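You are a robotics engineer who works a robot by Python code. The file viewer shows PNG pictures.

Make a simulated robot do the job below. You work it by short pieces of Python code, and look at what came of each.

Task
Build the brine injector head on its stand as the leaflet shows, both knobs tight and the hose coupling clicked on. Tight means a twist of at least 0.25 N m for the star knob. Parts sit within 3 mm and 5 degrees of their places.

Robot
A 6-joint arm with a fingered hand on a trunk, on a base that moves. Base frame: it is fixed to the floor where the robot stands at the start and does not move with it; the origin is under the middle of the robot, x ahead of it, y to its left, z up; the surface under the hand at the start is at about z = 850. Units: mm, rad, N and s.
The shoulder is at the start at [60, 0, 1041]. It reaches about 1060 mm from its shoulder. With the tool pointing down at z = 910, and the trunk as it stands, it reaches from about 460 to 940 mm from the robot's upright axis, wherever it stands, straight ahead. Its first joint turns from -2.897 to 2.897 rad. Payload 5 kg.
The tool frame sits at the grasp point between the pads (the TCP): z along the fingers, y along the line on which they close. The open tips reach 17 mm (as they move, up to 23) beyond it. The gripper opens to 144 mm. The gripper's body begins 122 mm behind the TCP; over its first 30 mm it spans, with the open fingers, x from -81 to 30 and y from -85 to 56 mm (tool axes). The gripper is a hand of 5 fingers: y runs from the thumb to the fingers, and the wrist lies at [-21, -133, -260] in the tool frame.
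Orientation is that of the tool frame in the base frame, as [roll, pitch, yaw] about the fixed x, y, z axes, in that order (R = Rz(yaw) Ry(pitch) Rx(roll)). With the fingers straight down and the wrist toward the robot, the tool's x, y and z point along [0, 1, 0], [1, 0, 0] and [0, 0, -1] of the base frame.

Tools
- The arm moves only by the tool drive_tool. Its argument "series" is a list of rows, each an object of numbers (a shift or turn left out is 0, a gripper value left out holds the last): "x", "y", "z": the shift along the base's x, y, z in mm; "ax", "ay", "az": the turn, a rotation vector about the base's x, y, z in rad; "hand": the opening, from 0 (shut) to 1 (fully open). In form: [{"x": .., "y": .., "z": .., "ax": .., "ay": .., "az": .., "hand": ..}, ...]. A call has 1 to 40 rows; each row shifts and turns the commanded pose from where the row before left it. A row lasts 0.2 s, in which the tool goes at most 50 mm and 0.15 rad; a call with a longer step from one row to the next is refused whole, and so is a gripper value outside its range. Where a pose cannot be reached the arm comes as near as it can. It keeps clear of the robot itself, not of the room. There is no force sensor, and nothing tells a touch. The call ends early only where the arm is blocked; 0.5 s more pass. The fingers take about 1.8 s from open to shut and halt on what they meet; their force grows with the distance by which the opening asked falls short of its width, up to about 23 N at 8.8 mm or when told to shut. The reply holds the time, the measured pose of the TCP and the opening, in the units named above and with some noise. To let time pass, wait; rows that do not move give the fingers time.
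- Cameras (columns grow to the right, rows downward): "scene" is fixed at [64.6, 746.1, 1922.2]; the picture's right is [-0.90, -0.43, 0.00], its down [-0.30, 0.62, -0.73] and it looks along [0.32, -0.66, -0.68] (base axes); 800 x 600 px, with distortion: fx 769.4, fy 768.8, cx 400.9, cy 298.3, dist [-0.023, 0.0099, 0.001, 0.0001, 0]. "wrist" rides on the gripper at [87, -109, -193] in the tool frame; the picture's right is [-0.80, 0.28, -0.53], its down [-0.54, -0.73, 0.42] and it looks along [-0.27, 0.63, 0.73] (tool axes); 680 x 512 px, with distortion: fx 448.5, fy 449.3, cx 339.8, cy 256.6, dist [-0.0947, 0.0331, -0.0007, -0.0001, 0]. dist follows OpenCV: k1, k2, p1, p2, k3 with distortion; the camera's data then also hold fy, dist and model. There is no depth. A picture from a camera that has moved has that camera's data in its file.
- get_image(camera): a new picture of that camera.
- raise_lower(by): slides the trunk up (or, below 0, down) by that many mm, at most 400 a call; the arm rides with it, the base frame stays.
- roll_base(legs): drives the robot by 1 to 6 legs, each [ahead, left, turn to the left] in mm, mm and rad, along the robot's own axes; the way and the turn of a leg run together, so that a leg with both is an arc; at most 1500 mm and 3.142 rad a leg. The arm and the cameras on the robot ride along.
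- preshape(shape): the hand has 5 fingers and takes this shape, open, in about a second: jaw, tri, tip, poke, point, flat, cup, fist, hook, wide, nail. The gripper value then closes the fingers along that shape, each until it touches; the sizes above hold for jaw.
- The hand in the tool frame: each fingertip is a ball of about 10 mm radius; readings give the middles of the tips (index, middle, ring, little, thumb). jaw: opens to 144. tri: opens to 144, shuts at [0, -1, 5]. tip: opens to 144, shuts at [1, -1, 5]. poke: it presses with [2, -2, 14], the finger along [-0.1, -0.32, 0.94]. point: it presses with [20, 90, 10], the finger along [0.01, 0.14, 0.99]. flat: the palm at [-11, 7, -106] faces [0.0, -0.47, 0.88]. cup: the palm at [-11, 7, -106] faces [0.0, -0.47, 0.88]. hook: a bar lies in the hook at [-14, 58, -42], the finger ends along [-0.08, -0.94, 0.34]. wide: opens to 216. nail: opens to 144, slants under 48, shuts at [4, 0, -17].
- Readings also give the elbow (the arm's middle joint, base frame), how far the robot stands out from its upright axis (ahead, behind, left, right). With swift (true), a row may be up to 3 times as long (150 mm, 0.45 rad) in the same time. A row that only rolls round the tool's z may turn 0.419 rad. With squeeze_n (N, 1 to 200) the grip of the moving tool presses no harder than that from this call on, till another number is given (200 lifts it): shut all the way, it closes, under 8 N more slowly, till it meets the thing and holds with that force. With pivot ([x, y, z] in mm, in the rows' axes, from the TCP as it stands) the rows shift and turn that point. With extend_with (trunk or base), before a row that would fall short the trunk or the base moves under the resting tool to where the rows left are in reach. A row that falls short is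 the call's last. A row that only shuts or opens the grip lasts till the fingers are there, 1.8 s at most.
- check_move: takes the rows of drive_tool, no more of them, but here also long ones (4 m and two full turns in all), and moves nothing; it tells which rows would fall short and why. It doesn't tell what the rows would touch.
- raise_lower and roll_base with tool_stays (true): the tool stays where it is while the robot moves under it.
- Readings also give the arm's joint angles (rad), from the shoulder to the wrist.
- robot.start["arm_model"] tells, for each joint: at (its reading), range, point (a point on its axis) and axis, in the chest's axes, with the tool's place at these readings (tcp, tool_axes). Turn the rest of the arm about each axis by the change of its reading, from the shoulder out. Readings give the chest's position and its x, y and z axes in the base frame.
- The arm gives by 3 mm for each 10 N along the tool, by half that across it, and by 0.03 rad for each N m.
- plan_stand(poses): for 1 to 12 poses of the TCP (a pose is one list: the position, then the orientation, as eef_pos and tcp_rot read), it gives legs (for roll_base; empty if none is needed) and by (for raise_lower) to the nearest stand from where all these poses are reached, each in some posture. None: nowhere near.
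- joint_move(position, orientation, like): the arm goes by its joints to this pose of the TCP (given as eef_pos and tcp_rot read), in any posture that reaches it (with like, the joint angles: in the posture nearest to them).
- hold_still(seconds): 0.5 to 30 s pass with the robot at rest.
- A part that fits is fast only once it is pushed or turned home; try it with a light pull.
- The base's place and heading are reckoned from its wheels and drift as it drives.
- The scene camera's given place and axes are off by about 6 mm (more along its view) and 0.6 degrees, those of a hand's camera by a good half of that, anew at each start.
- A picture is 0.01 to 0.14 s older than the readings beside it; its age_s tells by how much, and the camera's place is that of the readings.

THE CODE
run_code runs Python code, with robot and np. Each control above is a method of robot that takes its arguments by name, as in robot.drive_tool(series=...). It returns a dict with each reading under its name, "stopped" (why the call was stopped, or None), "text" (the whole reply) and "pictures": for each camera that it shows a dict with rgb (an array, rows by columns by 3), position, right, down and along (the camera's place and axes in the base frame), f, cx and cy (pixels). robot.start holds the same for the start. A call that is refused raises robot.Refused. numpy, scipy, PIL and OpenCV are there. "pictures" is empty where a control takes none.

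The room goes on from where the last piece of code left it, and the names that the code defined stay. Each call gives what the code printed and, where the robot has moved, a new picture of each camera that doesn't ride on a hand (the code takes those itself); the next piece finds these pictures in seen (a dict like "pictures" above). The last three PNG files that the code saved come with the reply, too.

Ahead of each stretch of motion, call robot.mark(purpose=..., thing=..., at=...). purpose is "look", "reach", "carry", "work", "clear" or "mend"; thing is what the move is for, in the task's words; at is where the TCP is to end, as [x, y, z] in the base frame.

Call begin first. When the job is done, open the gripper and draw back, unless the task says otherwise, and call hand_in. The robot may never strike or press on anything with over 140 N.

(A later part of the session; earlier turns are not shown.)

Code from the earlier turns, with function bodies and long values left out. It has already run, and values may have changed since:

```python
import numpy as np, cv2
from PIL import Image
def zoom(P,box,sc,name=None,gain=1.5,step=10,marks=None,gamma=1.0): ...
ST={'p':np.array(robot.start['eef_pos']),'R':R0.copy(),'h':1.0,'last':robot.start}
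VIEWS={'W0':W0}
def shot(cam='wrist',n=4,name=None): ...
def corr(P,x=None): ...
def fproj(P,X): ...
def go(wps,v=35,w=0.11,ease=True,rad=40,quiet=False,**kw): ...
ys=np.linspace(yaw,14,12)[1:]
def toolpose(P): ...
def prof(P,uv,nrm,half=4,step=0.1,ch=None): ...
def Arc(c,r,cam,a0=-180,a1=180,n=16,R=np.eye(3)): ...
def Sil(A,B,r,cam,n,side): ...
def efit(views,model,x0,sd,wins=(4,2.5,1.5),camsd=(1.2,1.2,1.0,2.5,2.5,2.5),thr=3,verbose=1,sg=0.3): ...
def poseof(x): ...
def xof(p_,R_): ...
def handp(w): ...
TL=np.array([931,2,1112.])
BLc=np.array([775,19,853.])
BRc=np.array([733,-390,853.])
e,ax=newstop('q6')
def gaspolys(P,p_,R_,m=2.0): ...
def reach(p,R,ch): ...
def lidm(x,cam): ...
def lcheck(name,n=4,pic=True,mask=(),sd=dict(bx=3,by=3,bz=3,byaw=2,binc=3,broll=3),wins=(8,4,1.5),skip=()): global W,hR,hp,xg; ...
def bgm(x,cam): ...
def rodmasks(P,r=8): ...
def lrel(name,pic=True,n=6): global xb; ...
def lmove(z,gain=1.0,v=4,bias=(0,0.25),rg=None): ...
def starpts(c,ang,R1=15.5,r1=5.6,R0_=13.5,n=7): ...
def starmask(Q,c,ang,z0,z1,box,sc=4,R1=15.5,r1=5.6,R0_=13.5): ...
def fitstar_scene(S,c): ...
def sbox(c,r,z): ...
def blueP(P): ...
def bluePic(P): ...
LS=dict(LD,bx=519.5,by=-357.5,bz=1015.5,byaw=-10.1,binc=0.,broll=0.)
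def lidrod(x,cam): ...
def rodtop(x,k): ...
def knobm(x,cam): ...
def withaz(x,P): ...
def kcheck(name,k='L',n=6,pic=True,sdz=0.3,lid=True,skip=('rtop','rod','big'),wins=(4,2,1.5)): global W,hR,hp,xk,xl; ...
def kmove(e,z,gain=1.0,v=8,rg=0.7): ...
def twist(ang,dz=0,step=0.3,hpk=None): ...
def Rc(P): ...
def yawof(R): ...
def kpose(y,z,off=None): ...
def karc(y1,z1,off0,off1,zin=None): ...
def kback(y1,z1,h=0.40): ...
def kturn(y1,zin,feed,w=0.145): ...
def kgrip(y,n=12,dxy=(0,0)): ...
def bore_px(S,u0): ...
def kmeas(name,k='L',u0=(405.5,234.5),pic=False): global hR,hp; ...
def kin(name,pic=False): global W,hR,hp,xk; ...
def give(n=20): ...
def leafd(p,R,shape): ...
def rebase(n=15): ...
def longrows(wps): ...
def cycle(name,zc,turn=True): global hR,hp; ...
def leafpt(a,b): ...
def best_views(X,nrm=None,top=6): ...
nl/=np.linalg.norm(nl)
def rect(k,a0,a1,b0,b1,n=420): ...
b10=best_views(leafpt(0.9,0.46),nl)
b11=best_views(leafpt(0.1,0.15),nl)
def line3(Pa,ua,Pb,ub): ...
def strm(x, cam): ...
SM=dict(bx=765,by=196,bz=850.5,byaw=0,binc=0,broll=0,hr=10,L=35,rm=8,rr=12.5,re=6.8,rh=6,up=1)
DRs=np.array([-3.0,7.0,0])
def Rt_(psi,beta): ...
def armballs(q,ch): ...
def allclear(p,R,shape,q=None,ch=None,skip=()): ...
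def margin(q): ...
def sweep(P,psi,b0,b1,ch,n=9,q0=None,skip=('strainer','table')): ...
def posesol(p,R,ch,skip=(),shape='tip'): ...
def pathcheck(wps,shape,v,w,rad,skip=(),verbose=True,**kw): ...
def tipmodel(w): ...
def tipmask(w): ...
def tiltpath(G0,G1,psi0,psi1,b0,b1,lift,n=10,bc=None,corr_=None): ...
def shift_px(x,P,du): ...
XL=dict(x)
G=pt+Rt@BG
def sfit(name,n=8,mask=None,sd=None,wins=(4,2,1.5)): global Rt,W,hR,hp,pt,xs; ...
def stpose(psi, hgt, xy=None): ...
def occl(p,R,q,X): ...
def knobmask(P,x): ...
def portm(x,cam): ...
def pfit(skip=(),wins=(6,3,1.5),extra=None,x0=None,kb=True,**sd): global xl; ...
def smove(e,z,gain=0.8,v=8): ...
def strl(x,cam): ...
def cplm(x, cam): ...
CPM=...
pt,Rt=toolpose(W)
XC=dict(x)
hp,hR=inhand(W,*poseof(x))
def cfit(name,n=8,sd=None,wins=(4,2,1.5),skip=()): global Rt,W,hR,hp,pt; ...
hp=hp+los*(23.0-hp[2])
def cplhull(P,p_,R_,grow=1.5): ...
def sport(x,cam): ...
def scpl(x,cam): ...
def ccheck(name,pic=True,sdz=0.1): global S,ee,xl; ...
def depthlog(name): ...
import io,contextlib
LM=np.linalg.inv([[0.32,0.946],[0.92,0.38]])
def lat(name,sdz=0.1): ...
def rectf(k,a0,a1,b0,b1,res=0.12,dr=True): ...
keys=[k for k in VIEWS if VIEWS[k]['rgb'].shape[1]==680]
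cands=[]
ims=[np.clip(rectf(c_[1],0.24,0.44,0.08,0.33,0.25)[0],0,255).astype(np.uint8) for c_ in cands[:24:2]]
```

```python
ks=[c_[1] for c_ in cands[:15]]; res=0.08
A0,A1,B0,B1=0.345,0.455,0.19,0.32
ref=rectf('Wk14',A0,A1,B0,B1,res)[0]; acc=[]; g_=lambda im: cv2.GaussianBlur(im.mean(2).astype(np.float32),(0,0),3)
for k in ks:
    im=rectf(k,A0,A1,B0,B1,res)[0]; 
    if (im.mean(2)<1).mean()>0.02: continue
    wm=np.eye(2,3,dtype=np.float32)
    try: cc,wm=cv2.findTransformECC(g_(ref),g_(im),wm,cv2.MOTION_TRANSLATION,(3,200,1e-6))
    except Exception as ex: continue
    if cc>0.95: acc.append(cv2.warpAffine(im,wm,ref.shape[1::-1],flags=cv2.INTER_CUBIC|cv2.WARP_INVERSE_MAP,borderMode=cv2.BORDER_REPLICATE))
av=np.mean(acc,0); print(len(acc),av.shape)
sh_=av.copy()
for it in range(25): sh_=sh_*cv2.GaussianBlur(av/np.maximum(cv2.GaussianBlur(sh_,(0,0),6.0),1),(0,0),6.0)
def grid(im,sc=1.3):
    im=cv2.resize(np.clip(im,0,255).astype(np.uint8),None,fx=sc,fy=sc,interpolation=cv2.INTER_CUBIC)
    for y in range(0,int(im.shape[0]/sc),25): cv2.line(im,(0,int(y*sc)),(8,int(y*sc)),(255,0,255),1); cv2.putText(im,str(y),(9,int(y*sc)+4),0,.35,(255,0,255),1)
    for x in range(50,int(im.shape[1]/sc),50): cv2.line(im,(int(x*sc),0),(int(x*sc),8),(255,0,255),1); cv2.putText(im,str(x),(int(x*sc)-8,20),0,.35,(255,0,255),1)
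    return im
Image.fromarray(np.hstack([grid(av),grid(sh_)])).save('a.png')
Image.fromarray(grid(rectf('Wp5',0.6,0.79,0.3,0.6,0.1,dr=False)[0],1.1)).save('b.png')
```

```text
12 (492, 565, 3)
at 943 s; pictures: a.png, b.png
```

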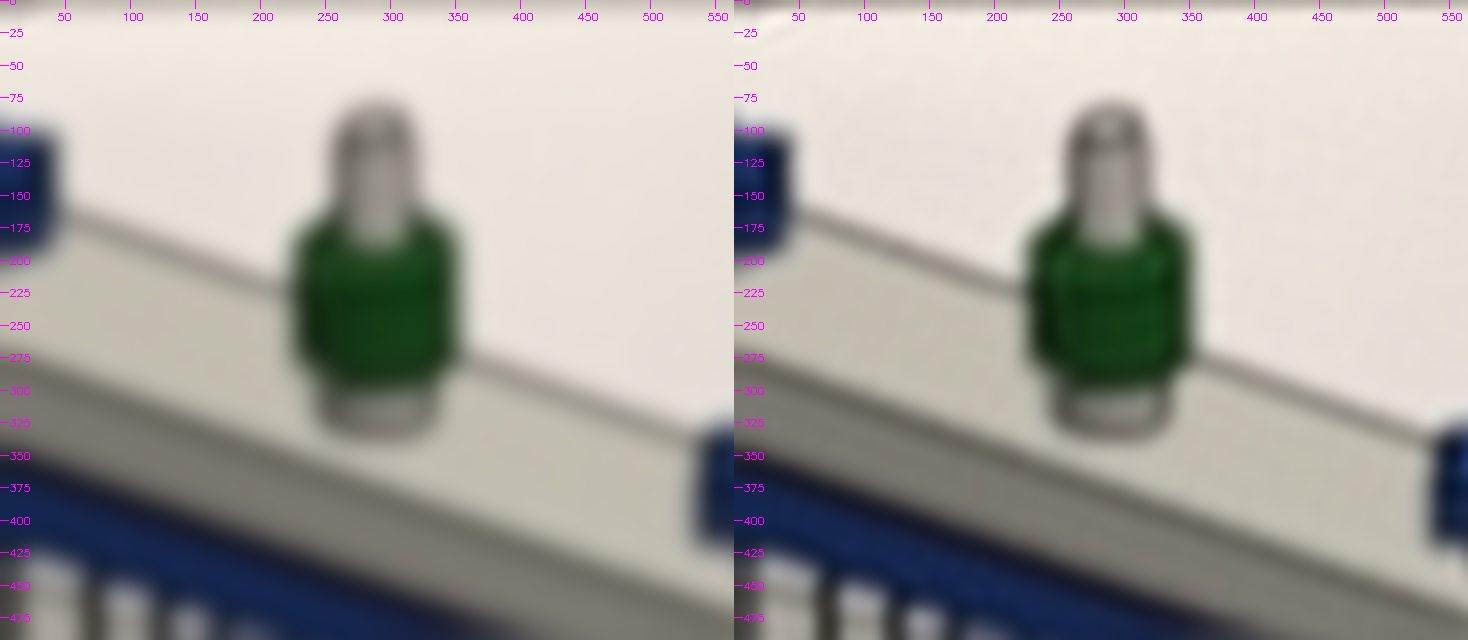

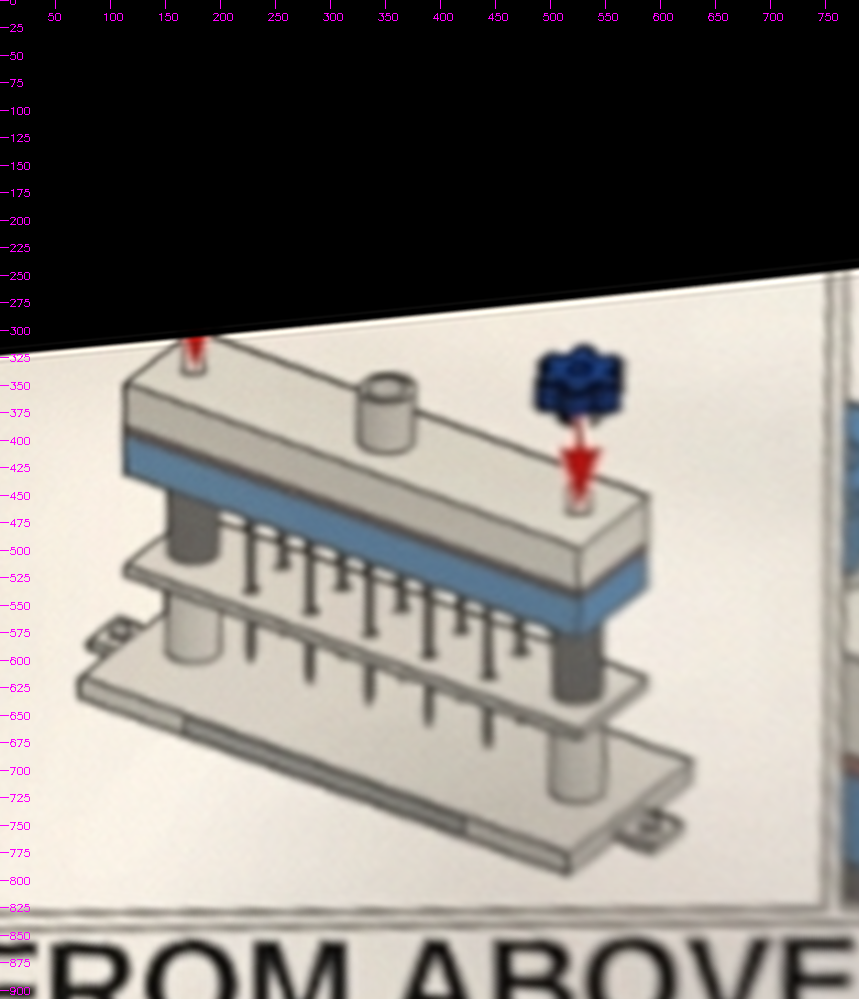

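```python
import matplotlib; matplotlib.use('Agg')
import matplotlib.pyplot as plt
lin=lambda a:(a/255.)**2.2
fig,ax=plt.subplots(2,2,figsize=(13,9))
G=av[...,0]
ax[0,0].plot(G[:,280:298].mean(1),label='axis'); ax[0,0].plot(sh_[:,280:298,0].mean(1),label='sharpened'); ax[0,0].set_xlim(50,480); ax[0,0].grid(); ax[0,0].set_xticks(range(50,481,20)); ax[0,0].tick_params(labelsize=7)
ys=np.arange(av.shape[0]); sl=0.352
prof=np.mean([np.interp(ys+sl*(x_-289),ys,G[:,x_]) for x_ in list(range(90,200,5))+list(range(380,490,5))],0); ax[0,1].plot(prof); ax[0,1].set_xlim(200,480); ax[0,1].grid(); ax[0,1].set_xticks(range(200,481,10)); ax[0,1].tick_params(labelsize=6)
ax[1,0].plot(G[235:255].mean(0)); ax[1,0].plot(G[300:312].mean(0)); ax[1,0].plot(G[125:150].mean(0)); ax[1,0].set_xlim(200,380); ax[1,0].grid(); ax[1,0].set_xticks(range(200,381,10)); ax[1,0].tick_params(labelsize=7)
Sv=np.mean([VIEWS['Wp_%ds'%i]['fl'] for i in (29,30,31,32,33,34)],0); ax[1,1].plot(np.arange(178,230),Sv[178:230,439:441,0].mean(1),'.-'); ax[1,1].grid(); ax[1,1].set_xticks(range(178,231,2)); ax[1,1].tick_params(labelsize=6)
plt.tight_layout(); plt.savefig('a.png',dpi=100)
```

```text
Traceback (most recent call last):
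  File "code392", line 1, in <module>
    import matplotlib; matplotlib.use('Agg')
    ^^^^^^^^^^^^^^^^^
ModuleNotFoundError: No module named 'matplotlib'
at 943 s; pictures: none, as the robot has not moved
```

```python
G=av[...,0]; ys=np.arange(av.shape[0]); sl=0.352
pa=G[:,282:296].mean(1); print('axis',[(y,int(pa[y])) for y in list(range(60,124,4))+list(range(176,240,4))+list(range(280,364,4))])
prof=np.mean([np.interp(ys+sl*(x_-289),ys,G[:,x_]) for x_ in list(range(90,200,5))+list(range(380,490,5))],0); print('lid',[(y,int(prof[y])) for y in list(range(232,276,4))+list(range(352,480,4))])
for nm,(a_,b_) in dict(body=(235,255),port=(304,314),barb=(125,150)).items(): q_=G[a_:b_].mean(0); print(nm,[(x_,int(q_[x_])) for x_ in range(212,368,5)])
Sv=np.mean([VIEWS['Wp_%ds'%i]['fl'] for i in (29,30,31,32,33,34)],0); print('scene',[(y,int(Sv[y,439:441,0].mean())) for y in list(range(180,190))+list(range(211,227))])
```

```text
axis [(60, 238), (64, 236), (68, 230), (72, 219), (76, 205), (80, 188), (84, 172), (88, 159), (92, 151), (96, 144), (100, 139), (104, 133), (108, 129), (112, 129), (116, 132), (120, 138), (176, 139), (180, 129), (184, 115), (188, 98), (192, 79), (196, 62), (200, 47), (204, 37), (208, 30), (212, 25), (216, 22), (220, 19), (224, 16), (228, 15), (232, 15), (236, 16), (280, 22), (284, 24), (288, 29), (292, 39), (296, 53), (300, 70), (304, 87), (308, 102), (312, 113), (316, 119), (320, 121), (324, 121), (328, 121), (332, 126), (336, 137), (340, 151), (344, 166), (348, 178), (352, 184), (356, 184), (360, 178)]
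lid [(232, 219), (236, 209), (240, 195), (244, 181), (248, 170), (252, 164), (256, 165), (260, 170), (264, 178), (268, 185), (272, 190), (352, 191), (356, 186), (360, 178), (364, 166), (368, 152), (372, 137), (376, 124), (380, 115), (384, 111), (388, 112), (392, 114), (396, 117), (400, 120), (404, 121), (408, 122), (412, 122), (416, 122), (420, 122), (424, 120), (428, 116), (432, 111), (436, 104), (440, 95), (444, 86), (448, 78), (452, 71), (456, 66), (460, 63), (464, 62), (468, 62), (472, 62), (476, 62)]
body [(212, 177), (217, 158), (222, 127), (227, 91), (232, 57), (237, 33), (242, 20), (247, 17), (252, 18), (257, 18), (262, 17), (267, 17), (272, 17), (277, 17), (282, 17), (287, 18), (292, 18), (297, 18), (302, 18), (307, 18), (312, 18), (317, 19), (322, 19), (327, 20), (332, 23), (337, 31), (342, 50), (347, 82), (352, 122), (357, 162), (362, 196), (367, 218)]
port [(212, 194), (217, 193), (222, 191), (227, 184), (232, 172), (237, 154), (242, 131), (247, 109), (252, 92), (257, 84), (262, 83), (267, 86), (272, 91), (277, 95), (282, 98), (287, 102), (292, 105), (297, 109), (302, 112), (307, 114), (312, 115), (317, 113), (322, 111), (327, 112), (332, 122), (337, 142), (342, 164), (347, 181), (352, 190), (357, 194), (362, 194), (367, 194)]
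barb [(212, 233), (217, 233), (222, 234), (227, 235), (232, 235), (237, 233), (242, 225), (247, 208), (252, 181), (257, 151), (262, 128), (267, 120), (272, 124), (277, 133), (282, 142), (287, 148), (292, 152), (297, 152), (302, 150), (307, 148), (312, 151), (317, 163), (322, 183), (327, 205), (332, 222), (337, 231), (342, 234), (347, 235), (352, 234), (357, 234), (362, 234), (367, 234)]
scene [(180, 102), (181, 85), (182, 86), (183, 85), (184, 72), (185, 47), (186, 49), (187, 49), (188, 61), (189, 69), (211, 14), (212, 14), (213, 15), (214, 14), (215, 15), (216, 21), (217, 50), (218, 57), (219, 64), (220, 63), (221, 61), (222, 100), (223, 122), (224, 119), (225, 122), (226, 119)]
at 943 s; pictures: none, as the robot has not moved
```

```python
def portonly(x,cam):
    p_=np.array([x['bx'],x['by'],x['bz']]); m={'pfoot':Arc(p_,x['pr'],cam,-88,88,26)}
    for sd_ in(-1,1): m['ps%d'%sd_]=Sil(p_+[0,0,2],p_+[0,0,24],x['pr'],cam,8,sd_)
    return m
def cplfull(x,cam):
    p_,R_=poseof(x); A=lambda s:p_+R_@[0,0,s]; m={}
    m['foot']=Arc(A(0.4),x['rb']-0.2,cam,-88,88,26,R_)
    for sd_ in(-1,1):
        m['side%d'%sd_]=Sil(A(2),A(x['hb']-2),x['rb'],cam,6,sd_); m['back%d'%sd_]=Arc(A(x['hb']),x['rb'],cam,*((92,150) if sd_>0 else (-150,-92)),10,R_)
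    m['top']=Arc(A(x['H']),x['rt'],cam,-180,180,24,R_); m['neck']=Arc(A(x['hn']),x['rn'],cam,-85,85,14,R_)
    return m
THM=[np.array([[292,388],[300,379],[318,376],[340,381],[372,380],[380,352],[392,320],[680,100],[680,512],[285,512],[288,420]],float),np.array([[298,300],[304,322],[312,330],[318,318],[330,290]],float)]
ims=[]
for k in ('Wp_6','Wp_21','Wp_22'):
    P=VIEWS[k]; p_t,R_t=toolpose(P); x0=dict(XC,hn=33.5,rn=8.0); x0.update(xof(p_t+R_t@np.array([0.4,-1.1,23.3]),R_t@hR))
    xc,oc=efit([dict(P=P,fix=True,mask=THM)],cplfull,x0,dict(bx=1,by=1,bz=0.05,binc=1,broll=1,rb=.4,hb=1,H=1,rt=.3,hn=2,rn=1),wins=(4,2,1.5),verbose=1)
    foot,Rk=poseof(xc); x0=dict(LS,bx=520.0,by=-354.5); ms=[cplhull(P,foot,Rk),CPM[0],handp(24)]+knobmask(P,x0)
    xl_,o=efit([dict(P=P,fix=True,mask=ms,skip=('kb','big','pin','ptop'))],portm,x0,dict(bx=3,by=3,bz=0.8,byaw=.5,binc=.25,broll=.25),wins=(6,3,1.5),verbose=0)
    xp,op=efit([dict(P=P,fix=True,mask=[cplhull(P,foot,Rk,0.8),THM[0]])],portonly,dict(bx=xl_['bx'],by=xl_['by'],bz=xl_['bz'],pr=12.8),dict(bx=2,by=2,pr=0.5),wins=(3,2,1.5),verbose=1)
    dp=np.array([xp['bx']-xl_['bx'],xp['by']-xl_['by']]); print(k,'port alone - lid fit, lateral %.2f'%(dp@[0.32,0.946]),'l_w now %.2f'%((foot[:2]-[xp['bx'],xp['by']])@[0.32,0.946]))
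    ims.append(zoom(P,(245,310,395,415),6.6,gain=1.7,marks=np.vstack([oc[0]['u'][oc[0]['ok']],op[0]['u'][op[0]['ok']]])))
Image.fromarray(np.vstack(ims[:2])).save('a.png')
```

```text
view 0 n 67 mad 0.1 [0. 0. 0. 0. 0. 0.]
  bx 517.87±0.16, by -354.54±0.11, bz 1075.22±0.05, binc 0.76±0.60, broll 0.26±0.14, rb 17.78±0.10, hb 26.84±0.32, H 58.68±0.54, rt 7.06±0.07, hn 31.33±0.47, rn 8.49±0.12
  view 0 n 35 mad 0.27 [0. 0. 0. 0. 0. 0.]
  bx 519.06±0.13, by -353.61±0.12, pr 12.60±0.12
Wp_6 port alone - lid fit, lateral -0.08 l_w now -1.26
  view 0 n 68 mad 0.1 [0. 0. 0. 0. 0. 0.]
  bx 519.31±0.16, by -355.32±0.10, bz 1068.92±0.05, binc 1.03±0.60, broll 0.25±0.14, rb 17.70±0.09, hb 26.96±0.29, H 58.48±0.52, rt 7.04±0.08, hn 31.22±0.44, rn 8.50±0.11
  view 0 n 30 mad 0.12 [0. 0. 0. 0. 0. 0.]
  bx 520.45±0.16, by -355.77±0.14, pr 12.92±0.16
Wp_21 port alone - lid fit, lateral -0.25 l_w now 0.06
  view 0 n 70 mad 0.1 [0. 0. 0. 0. 0. 0.]
  bx 519.60±0.17, by -356.61±0.10, bz 1054.59±0.05, binc 1.26±0.60, broll 0.18±0.14, rb 17.69±0.09, hb 27.06±0.31, H 58.50±0.52, rt 7.03±0.07, hn 31.23±0.45, rn 8.50±0.12
  view 0 n 24 mad 0.01 [0. 0. 0. 0. 0. 0.]
  bx 519.86±0.19, by -355.76±0.16, pr 13.10±0.19
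Wp_22 port alone - lid fit, lateral -0.41 l_w now -0.88
at 943 s; pictures: a.png
```

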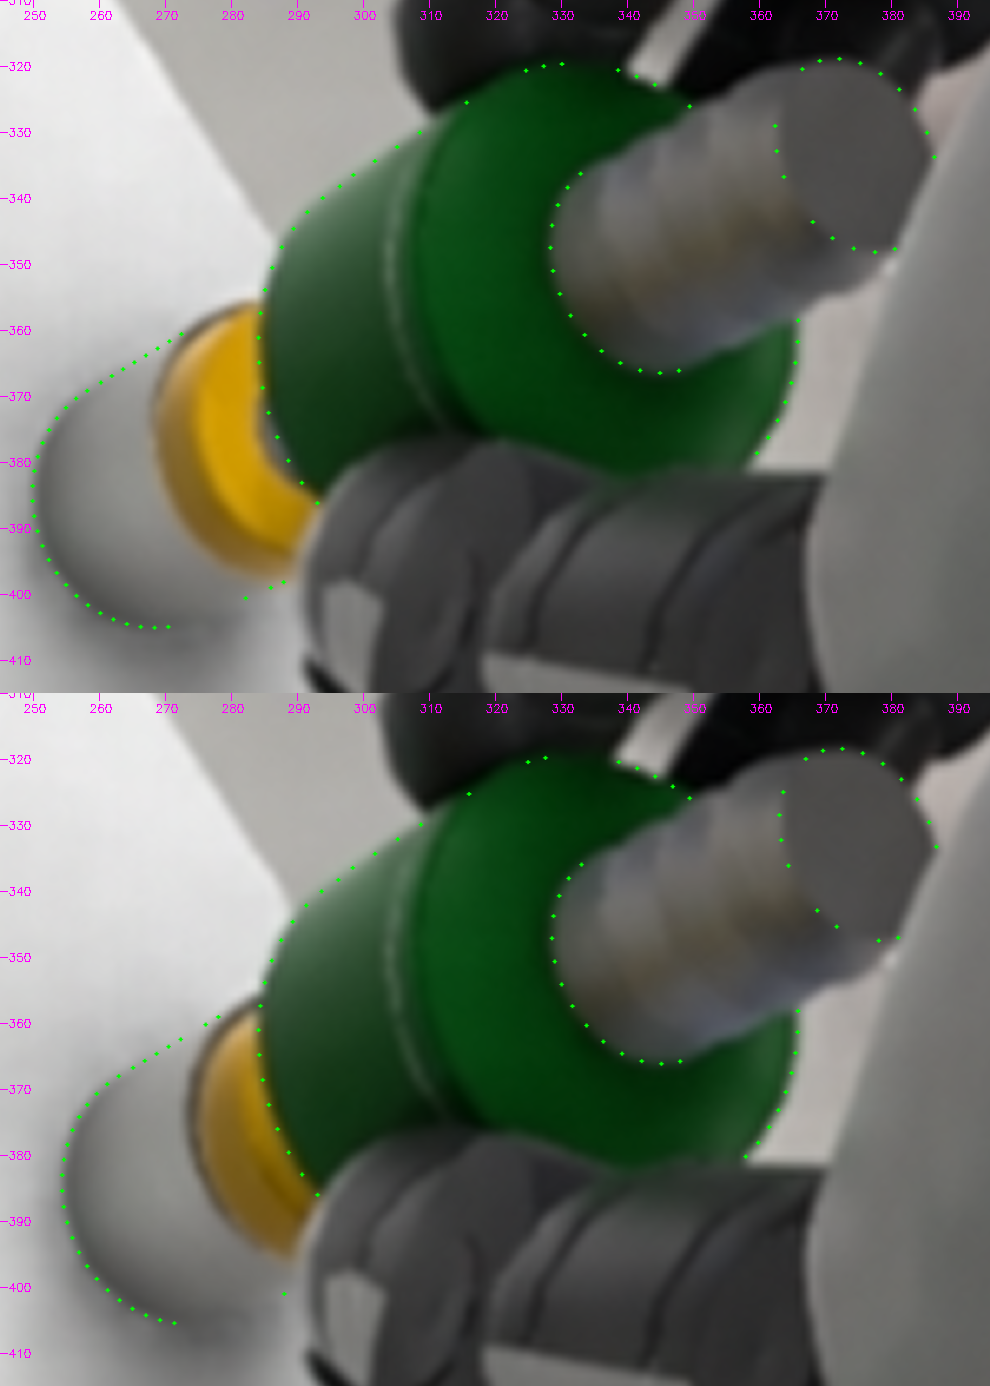

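```python
import inspect
import os,glob
print(sorted(os.listdir('pics'))[-10:], len(os.listdir('pics')))
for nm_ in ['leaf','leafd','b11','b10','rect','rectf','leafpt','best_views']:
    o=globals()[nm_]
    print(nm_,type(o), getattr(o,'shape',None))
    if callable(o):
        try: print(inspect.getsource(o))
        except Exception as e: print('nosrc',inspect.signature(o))
S=shot('scene',10,'now_s'); Image.fromarray(np.clip(S['rgb'],0,255).astype(np.uint8)).resize((1200,900),Image.LANCZOS).save('s.png')
W=shot('wrist',10,'now_w'); Image.fromarray(np.clip(W['rgb'],0,255).astype(np.uint8)).resize((1360,1024),Image.LANCZOS).save('w.png')
```

```text
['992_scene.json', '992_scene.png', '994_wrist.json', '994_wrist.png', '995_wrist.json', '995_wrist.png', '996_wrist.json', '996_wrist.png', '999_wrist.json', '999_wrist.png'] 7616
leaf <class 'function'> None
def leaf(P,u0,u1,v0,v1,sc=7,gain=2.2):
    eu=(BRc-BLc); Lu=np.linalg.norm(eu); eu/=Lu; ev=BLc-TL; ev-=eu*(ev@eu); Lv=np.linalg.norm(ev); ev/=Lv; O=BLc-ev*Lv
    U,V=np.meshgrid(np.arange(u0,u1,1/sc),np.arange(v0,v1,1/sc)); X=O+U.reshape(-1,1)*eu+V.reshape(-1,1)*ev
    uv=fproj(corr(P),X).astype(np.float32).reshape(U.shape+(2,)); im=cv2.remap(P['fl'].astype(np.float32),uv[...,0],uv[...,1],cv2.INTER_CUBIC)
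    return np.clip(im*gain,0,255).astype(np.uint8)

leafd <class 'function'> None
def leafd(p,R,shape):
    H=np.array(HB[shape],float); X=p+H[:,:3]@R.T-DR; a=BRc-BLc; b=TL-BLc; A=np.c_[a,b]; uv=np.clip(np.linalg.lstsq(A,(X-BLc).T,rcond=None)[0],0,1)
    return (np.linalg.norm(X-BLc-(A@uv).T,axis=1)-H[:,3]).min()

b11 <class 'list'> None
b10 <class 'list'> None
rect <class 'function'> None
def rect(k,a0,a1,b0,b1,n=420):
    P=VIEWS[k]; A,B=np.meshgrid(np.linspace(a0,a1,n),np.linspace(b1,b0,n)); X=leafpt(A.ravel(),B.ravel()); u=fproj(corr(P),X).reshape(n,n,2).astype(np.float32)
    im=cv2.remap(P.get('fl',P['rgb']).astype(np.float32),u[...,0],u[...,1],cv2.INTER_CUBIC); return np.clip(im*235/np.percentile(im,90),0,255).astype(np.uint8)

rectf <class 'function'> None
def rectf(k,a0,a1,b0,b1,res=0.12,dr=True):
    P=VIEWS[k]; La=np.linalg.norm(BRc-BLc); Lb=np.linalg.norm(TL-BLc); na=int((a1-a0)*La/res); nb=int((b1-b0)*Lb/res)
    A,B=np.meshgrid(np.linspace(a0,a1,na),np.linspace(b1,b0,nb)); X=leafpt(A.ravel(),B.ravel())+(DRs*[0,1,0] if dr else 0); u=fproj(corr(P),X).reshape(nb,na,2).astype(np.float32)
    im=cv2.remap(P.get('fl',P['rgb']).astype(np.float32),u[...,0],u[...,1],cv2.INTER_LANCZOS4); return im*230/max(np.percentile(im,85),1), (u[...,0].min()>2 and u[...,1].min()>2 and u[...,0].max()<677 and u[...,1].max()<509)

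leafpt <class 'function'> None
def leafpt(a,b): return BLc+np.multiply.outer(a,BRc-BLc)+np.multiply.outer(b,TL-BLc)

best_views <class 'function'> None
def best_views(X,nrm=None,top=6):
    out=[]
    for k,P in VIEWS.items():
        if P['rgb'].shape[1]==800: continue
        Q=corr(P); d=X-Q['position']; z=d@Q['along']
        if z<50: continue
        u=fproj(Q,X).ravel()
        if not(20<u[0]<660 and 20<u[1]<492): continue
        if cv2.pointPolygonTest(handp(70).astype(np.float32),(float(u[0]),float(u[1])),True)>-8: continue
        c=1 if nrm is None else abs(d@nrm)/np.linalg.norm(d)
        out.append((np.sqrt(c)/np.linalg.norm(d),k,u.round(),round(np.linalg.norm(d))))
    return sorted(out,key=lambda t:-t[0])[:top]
at 943 s; pictures: s.png, w.png
```

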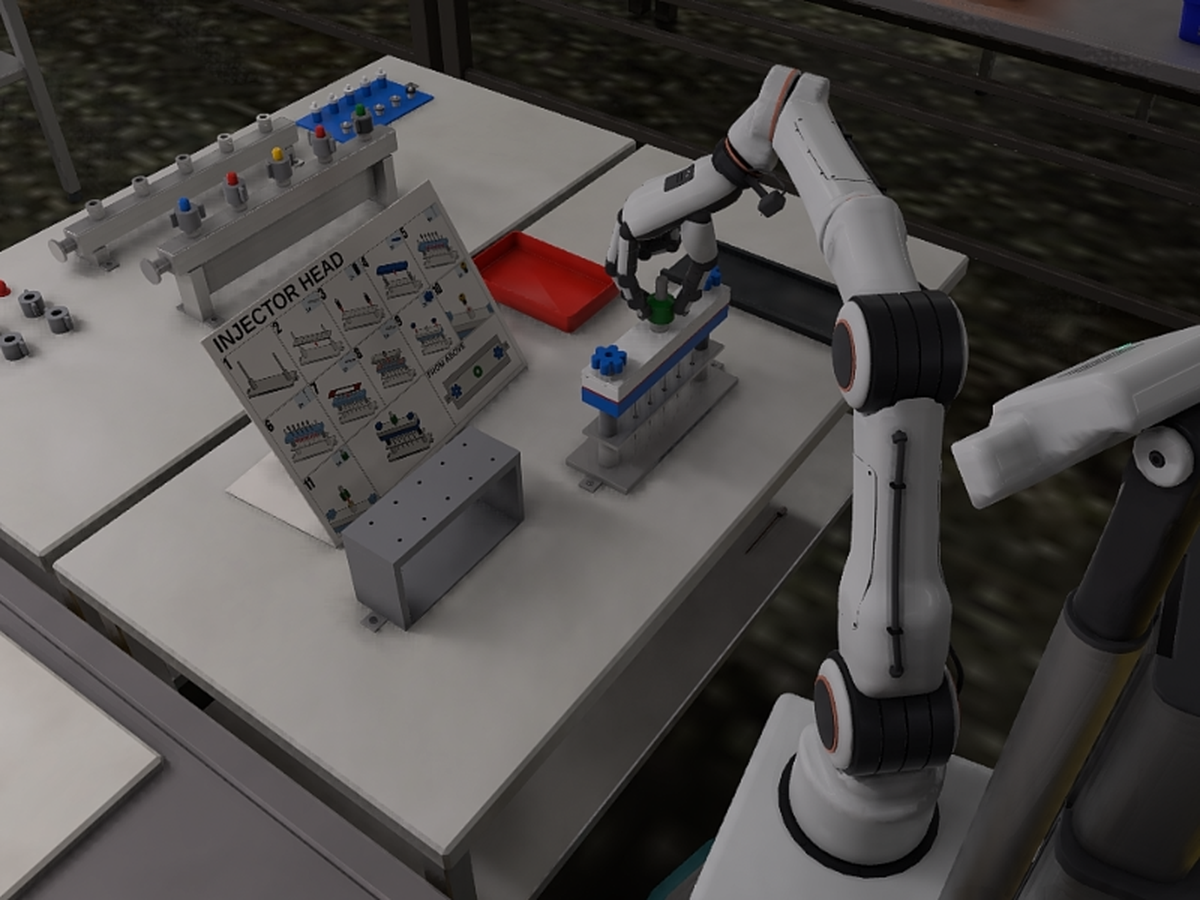

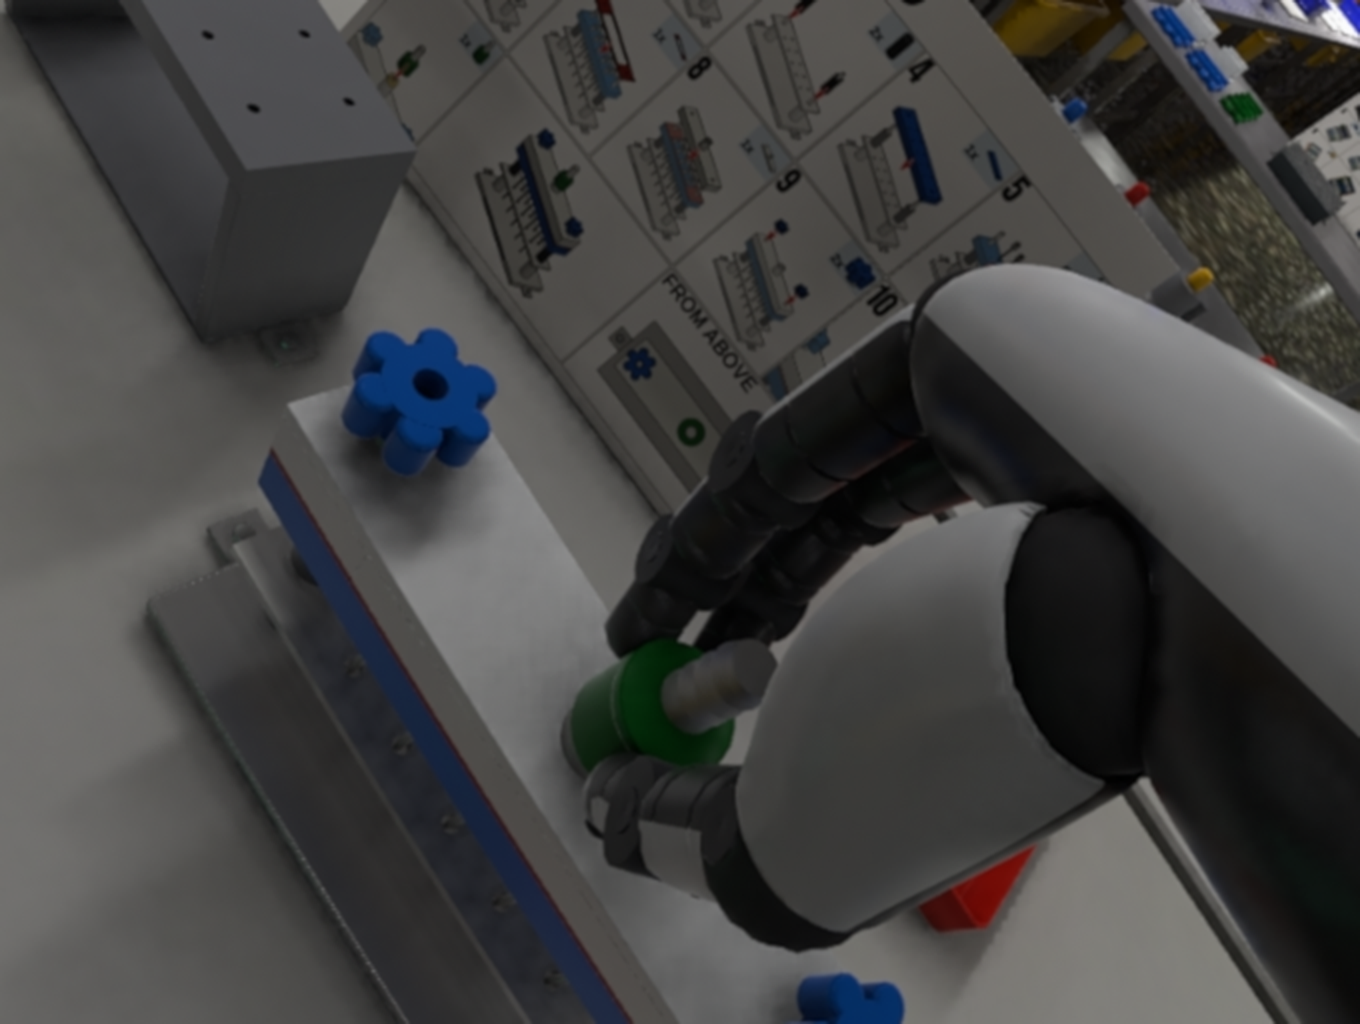

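```python
print([(round(a[0],5),a[1],a[3]) for a in b11]); print([(round(a[0],5),a[1],a[3]) for a in b10])
for (a,b) in [(0.1,0.15),(0.4,0.15),(0.9,0.42)]:
    print(a,b,[(t[1],t[3]) for t in best_views(leafpt(np.array(a),np.array(b)),top=10)])
W=VIEWS['now_w']
a=zoom(W,(165,0,325,160),7,gain=2.0); Image.fromarray(a).save('a.png')
```

```text
[(np.float64(0.00228), 'Wn0', 426), (np.float64(0.00219), 'W4', 451), (np.float64(0.00219), 'W6', 451), (np.float64(0.00218), 'W7', 450), (np.float64(0.00218), 'W5', 455), (np.float64(0.00217), 'W8', 454)]
[(np.float64(0.0042), 'Wf3', 236), (np.float64(0.0042), 'Wf2', 236), (np.float64(0.00321), 'Wp5', 263), (np.float64(0.0023), 'Wh11', 430), (np.float64(0.00228), 'Wm29', 396), (np.float64(0.00226), 'Wh10', 438)]
0.1 0.15 [('Wn0', 426), ('W7', 450), ('W6', 451), ('W4', 451), ('W8', 454), ('W10', 455), ('W5', 455), ('W3', 456), ('W2', 458), ('W9', 465)]
0.4 0.15 [('Wk18', 480), ('Wk19', 480), ('Wl12', 482), ('Wk17', 486), ('Wl11', 489), ('Wl10', 492), ('Wk16', 493), ('Wk15', 496), ('Wl9', 497), ('Wm9', 500)]
0.9 0.42 [('Wf3', 238), ('Wf2', 238), ('Wp6', 251), ('Wp5', 265), ('Wp1', 301), ('Wm29', 399), ('Wm28', 423), ('Wh11', 428), ('Wh10', 437), ('Wm26', 446)]
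at 943 s; pictures: a.png
```

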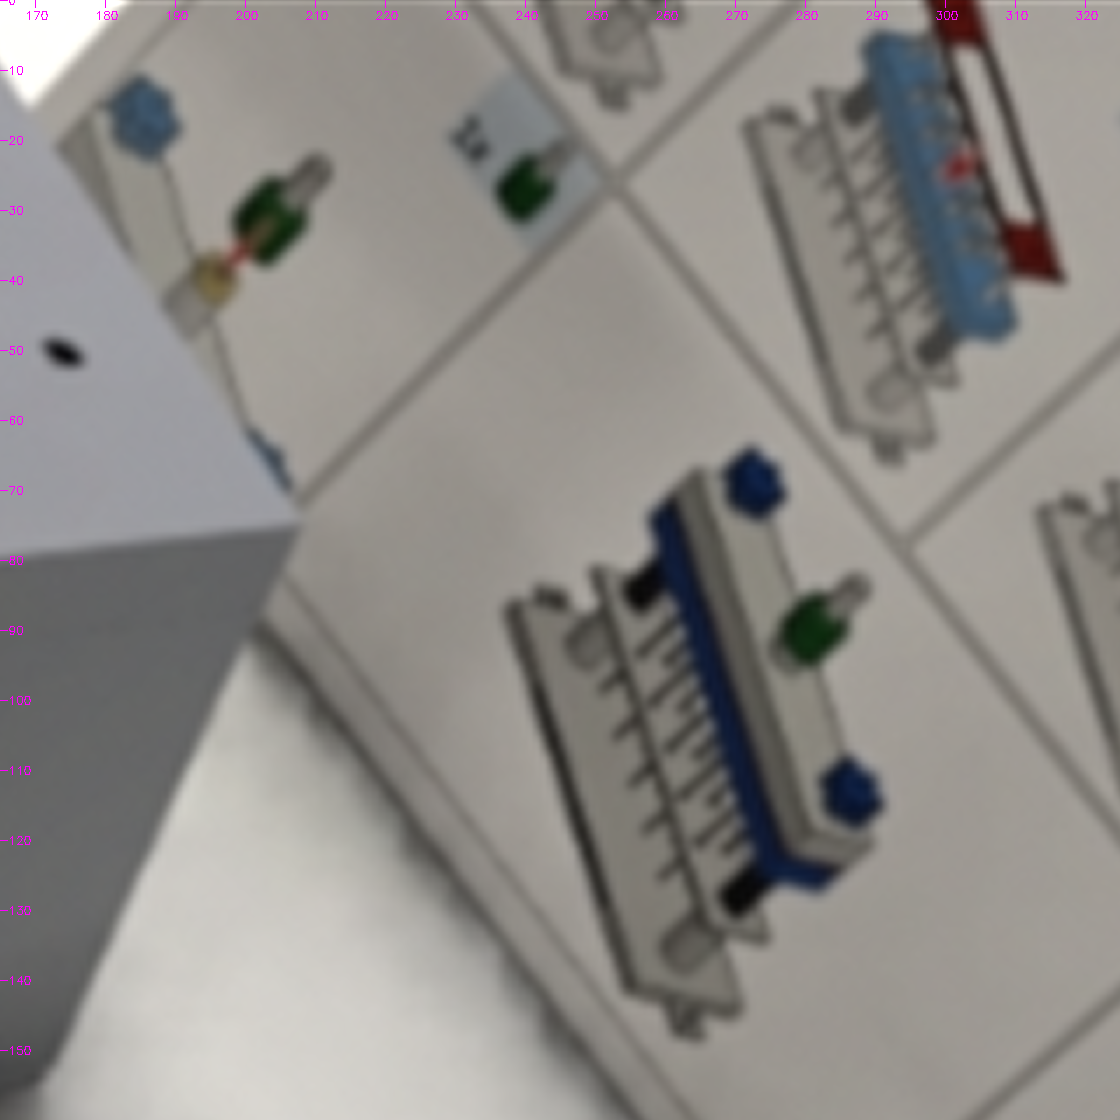

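```python
ims=[]
for k_ in ['Wo13','Wo14','Wo15','Wp_5','Wp_6','Wp_7']:
    P=VIEWS[k_]; u=fproj(corr(P),np.array([519.5,-355,1040.])).ravel(); print(k_,u.round())
    u0=int(np.clip(u[0]-55,0,570)); v0=int(np.clip(u[1]-55,0,400))
    ims.append(zoom(P,(u0,v0,u0+110,v0+110),4.5,gain=1.8)[:495,:495])
Image.fromarray(np.vstack([np.hstack(ims[:3]),np.hstack(ims[3:])])).save('a.png')
a,_=rectf('Wf3',0.78,1.0,0.27,0.58,res=0.1,dr=False); Image.fromarray(np.clip(a,0,255).astype(np.uint8)).save('b.png')
print(SM, XL)
```

```text
Wo13 [283. 347.]
Wo14 [308. 359.]
Wo15 [303. 358.]
Wp_5 [286. 378.]
Wp_6 [286. 378.]
Wp_7 [299. 376.]
{'bx': 759, 'by': 201, 'bz': 850.5, 'byaw': 0, 'binc': 0, 'broll': 0, 'hr': 9.2, 'L': 34.1, 'rm': 8.0, 'rr': 12.6, 're': 6.5, 'rh': 6.1, 'up': 1, 'Lv': 0} {'bx': np.float64(789.3525839322419), 'by': np.float64(182.3435894505354), 'bz': np.float64(864.5821682982137), 'byaw': np.float64(21.81675679093747), 'binc': np.float64(-103.32355380339024), 'broll': np.float64(0.0), 'hr': np.float64(9.2), 'L': np.float64(34.1), 'rm': np.float64(8.0), 'rr': np.float64(12.6), 're': np.float64(6.5), 'rh': np.float64(6.1), 'up': np.float64(-1.0), 'm0': np.float64(4.0), 'hole': np.float64(1.0)}
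at 943 s; pictures: a.png, b.png
```

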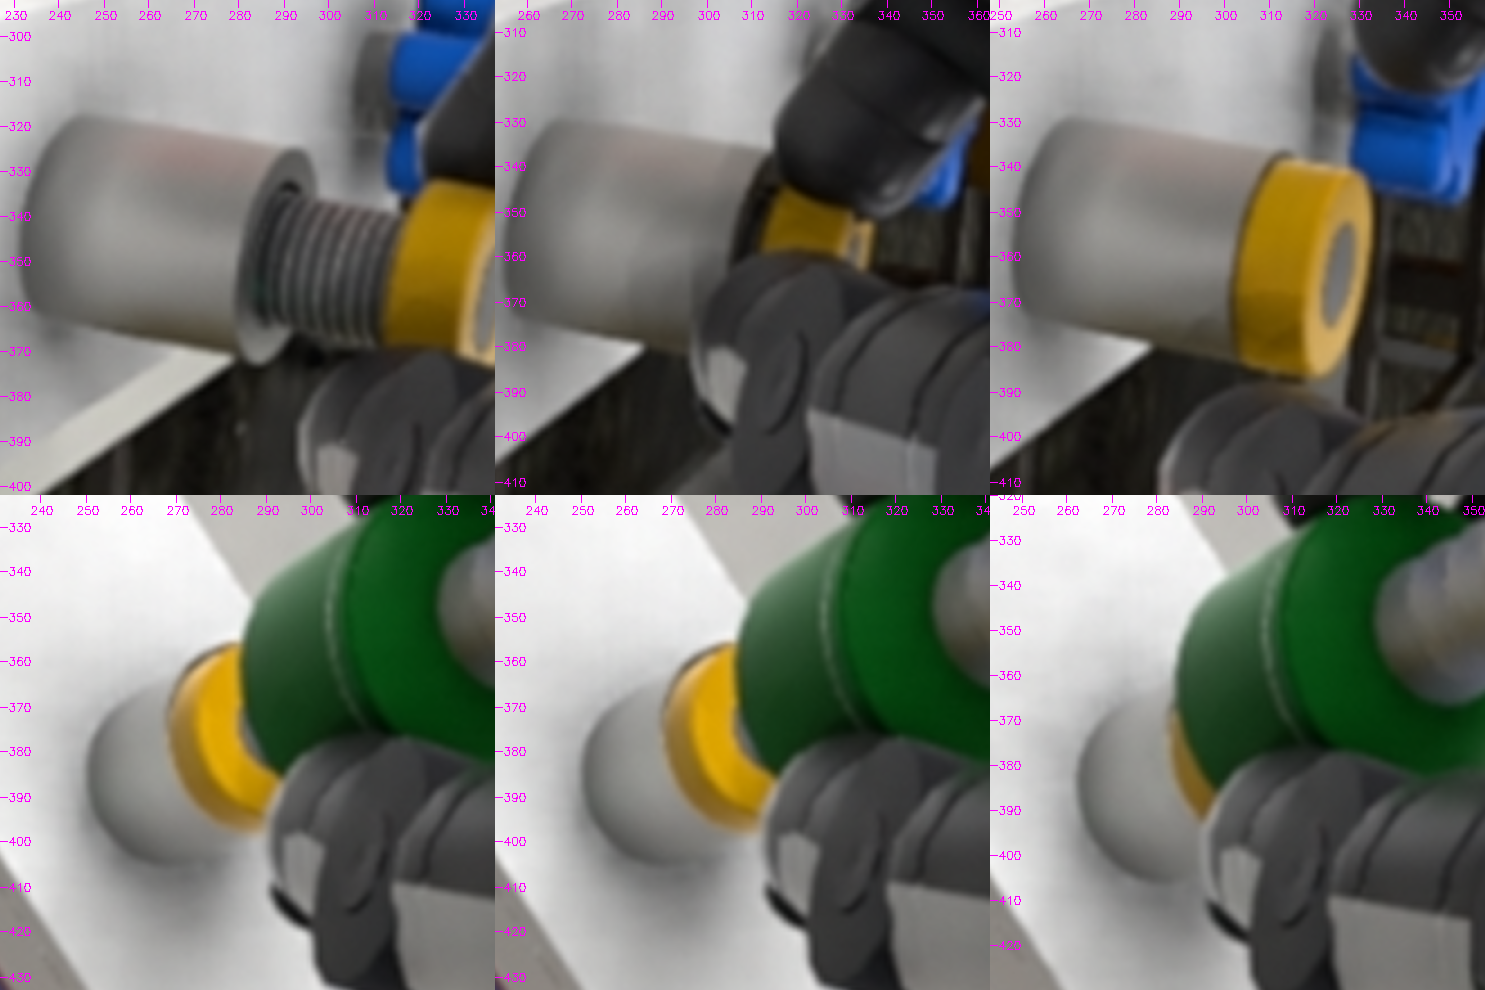

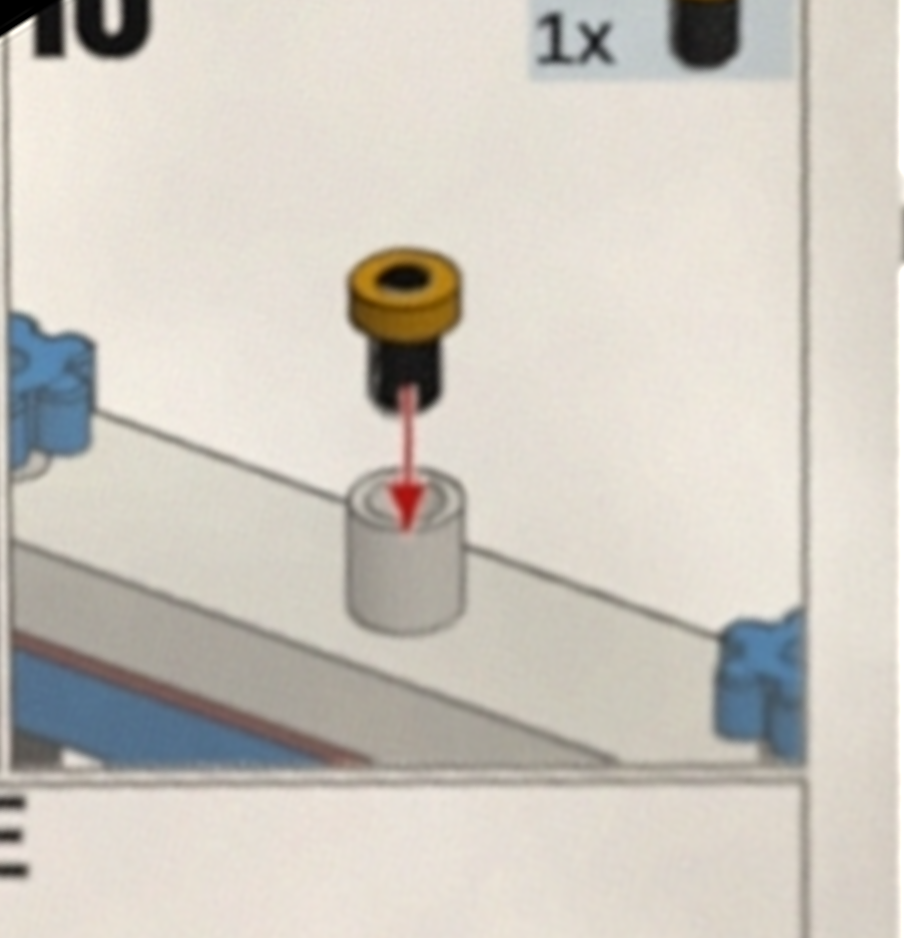

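```python
print(len(keys) if hasattr(keys,'__len__') else keys, ks if len(str(ks))<1500 else len(ks), A0,A1,B0,B1, getattr(av,'shape',None), getattr(ref,'shape',None))
Image.fromarray(np.clip(av,0,255).astype(np.uint8)).save('a.png')
print(np.linalg.norm(BRc-BLc),np.linalg.norm(TL-BLc))
```

```text
238 ['Wl9', 'Wk17', 'Wh6', 'Wl8', 'Wk16', 'Wh5', 'Wl7', 'Wh4', 'Wk15', 'Wl6', 'Wf1', 'Wk14', 'Wl5', 'Wk12', 'Wk13'] 0.345 0.455 0.19 0.32 (492, 565, 3) (492, 565, 3)
411.1508239077237 302.8299853052864
at 943 s; pictures: a.png
```

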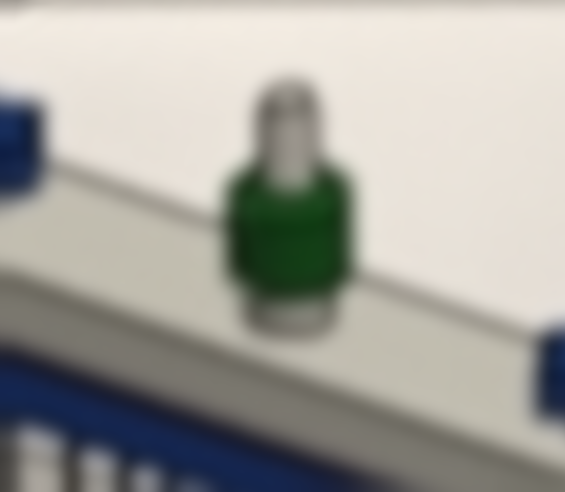

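```python
for i in range(1,39):
    P=VIEWS.get('Wp_%d'%i)
    if P is None: continue
    p_t,R_t=toolpose(P); f_=p_t+R_t@hp
    print(i,f_.round(1),'skirt over rim %.1f'%(f_[2]-1052.6), 'tilt',np.degrees((R_t@hR)[:2,2]).round(1))
print(depthlog if len(str(depthlog))<3000 else len(depthlog))
```

```text
1 [555.6 249.8 924.2] skirt over rim -128.4 tilt [ 0.4 -0.7]
2 [554.2 249.  854.6] skirt over rim -198.0 tilt [ 0.4 -0.6]
3 [554.3 250.1 849.4] skirt over rim -203.2 tilt [ 0.3 -0.7]
4 [554.6 248.9 872.8] skirt over rim -179.8 tilt [ 0.3 -0.7]
5 [ 517.8 -354.7 1076.2] skirt over rim 23.6 tilt [ 0.9 -0.3]
6 [ 517.8 -354.7 1076.2] skirt over rim 23.6 tilt [ 0.9 -0.3]
7 [ 519.7 -353.4 1059.2] skirt over rim 6.6 tilt [ 1.1 -0.1]
8 [ 518.  -355.3 1056.4] skirt over rim 3.8 tilt [ 1.  -0.1]
9 [ 518.3 -357.4 1049.7] skirt over rim -2.9 tilt [ 1.1 -0.2]
10 [ 518.9 -355.3 1041.2] skirt over rim -11.4 tilt [ 1.  -0.2]
11 [ 517.  -354.6 1032.1] skirt over rim -20.5 tilt [ 0.9 -0.1]
12 [ 517.6 -355.8 1031.1] skirt over rim -21.5 tilt [ 0.8 -0.1]
13 [ 519.1 -355.7 1030.6] skirt over rim -22.0 tilt [0.5 0.1]
14 [ 518.  -356.5 1033.9] skirt over rim -18.7 tilt [ 1.  -0.1]
15 [ 518.8 -355.  1036.4] skirt over rim -16.2 tilt [ 1.1 -0.2]
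16 [ 515.9 -354.6 1058.2] skirt over rim 5.6 tilt [ 1.  -0.1]
17 [ 517.9 -354.  1057.8] skirt over rim 5.2 tilt [ 0.7 -0.5]
18 [ 519.1 -353.8 1053. ] skirt over rim 0.4 tilt [ 0.5 -0.2]
19 [ 518.3 -356.  1052.2] skirt over rim -0.4 tilt [ 0.5 -0.1]
20 [ 518.7 -356.4 1052.7] skirt over rim 0.1 tilt [0.5 0. ]
21 [ 519.4 -355.7 1069.9] skirt over rim 17.3 tilt [ 0.4 -0.2]
22 [ 519.7 -357.  1055.6] skirt over rim 3.0 tilt [ 0.5 -0.3]
23 [ 516.6 -356.7 1048.5] skirt over rim -4.1 tilt [ 0.6 -0.3]
24 [ 520.3 -354.7 1040.7] skirt over rim -11.9 tilt [ 0.5 -0.4]
25 [ 518.9 -355.9 1034.6] skirt over rim -18.0 tilt [ 0.5 -0.2]
26 [ 517.6 -356.3 1033.4] skirt over rim -19.2 tilt [ 0.6 -0.3]
27 [ 517.9 -356.3 1033. ] skirt over rim -19.6 tilt [ 0.6 -0.3]
28 [ 519.1 -356.3 1030.4] skirt over rim -22.2 tilt [ 0.5 -0.3]
29 [ 519.2 -356.2 1030.2] skirt over rim -22.4 tilt [ 0.4 -0.2]
30 [ 518.6 -356.1 1030.6] skirt over rim -22.0 tilt [ 0.5 -0.2]
31 [ 518.9 -355.8 1030.6] skirt over rim -22.0 tilt [ 0.2 -0.1]
32 [ 520.  -356.5 1029.4] skirt over rim -23.2 tilt [0.2 0.1]
33 [ 519.3 -356.1 1028.2] skirt over rim -24.4 tilt [-0.   0.2]
34 [ 517.1 -355.7 1029.2] skirt over rim -23.4 tilt [ 0.5 -0.2]
35 [ 517.1 -355.6 1029.4] skirt over rim -23.2 tilt [ 0.5 -0.2]
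36 [ 518.1 -355.9 1030.9] skirt over rim -21.7 tilt [ 0.5 -0.2]
37 [ 518.2 -355.9 1031.1] skirt over rim -21.5 tilt [ 0.6 -0.2]
38 [ 518.6 -355.4 1031.7] skirt over rim -20.9 tilt [ 0.6 -0.3]
<function depthlog at 0x7fe0feb75800>
at 943 s; pictures: none, as the robot has not moved
```

```python
l,dep,gv=lat('Wp_39')
d=0.9*LM@(np.array([-0.2,0.0])-l); print(d)
tgt=ST['p']+[d[0],d[1],0.0]
robot.mark(purpose='mend',thing='hose coupling',at=[float(v) for v in tgt])
go([(tgt,ST['R'])],v=10,w=0.1,rad=0)
l,dep,gv=lat('Wp_40'); give()
```

```text
l_w -1.70 l_s -0.41 depth -20.84 (joint -21.91) cmd z 1056.30 give -0.24 tilt [ 0.6 -0.3] in hand [ 0.4 -1.3 22.3] [-0.    0.02]
[-0.22  1.5 ]
t 943.7 pos [ 519.3 -355.2 1053.3] err [ 0.52 -1.62 -3.  ] rot err mrad [ 2.8 -1.3 -2. ] w 23.2 stop None
  tips [[13.2, 18.5, 5.8], [-13.5, 20.5, 4.9], [-35.0, -5.4, -93.1], [-53.1, -7.6, -100.1], [-0.1, -26.3, 4.6]] q [1.007, 0.311, 0.0, 1.309, 0.141, 1.674, -1.925]
l_w -0.31 l_s 0.70 depth -21.67 (joint -22.96) cmd z 1056.30 give -0.75 tilt [ 0.6 -0.2] in hand [ 0.4 -1.4 22.3] [-0.    0.02]
  give mrad [ 2.8  0.  -0.8] pos [ 0.5 -1.3 -2.9]
at 944 s; pictures: scene, a.png
```

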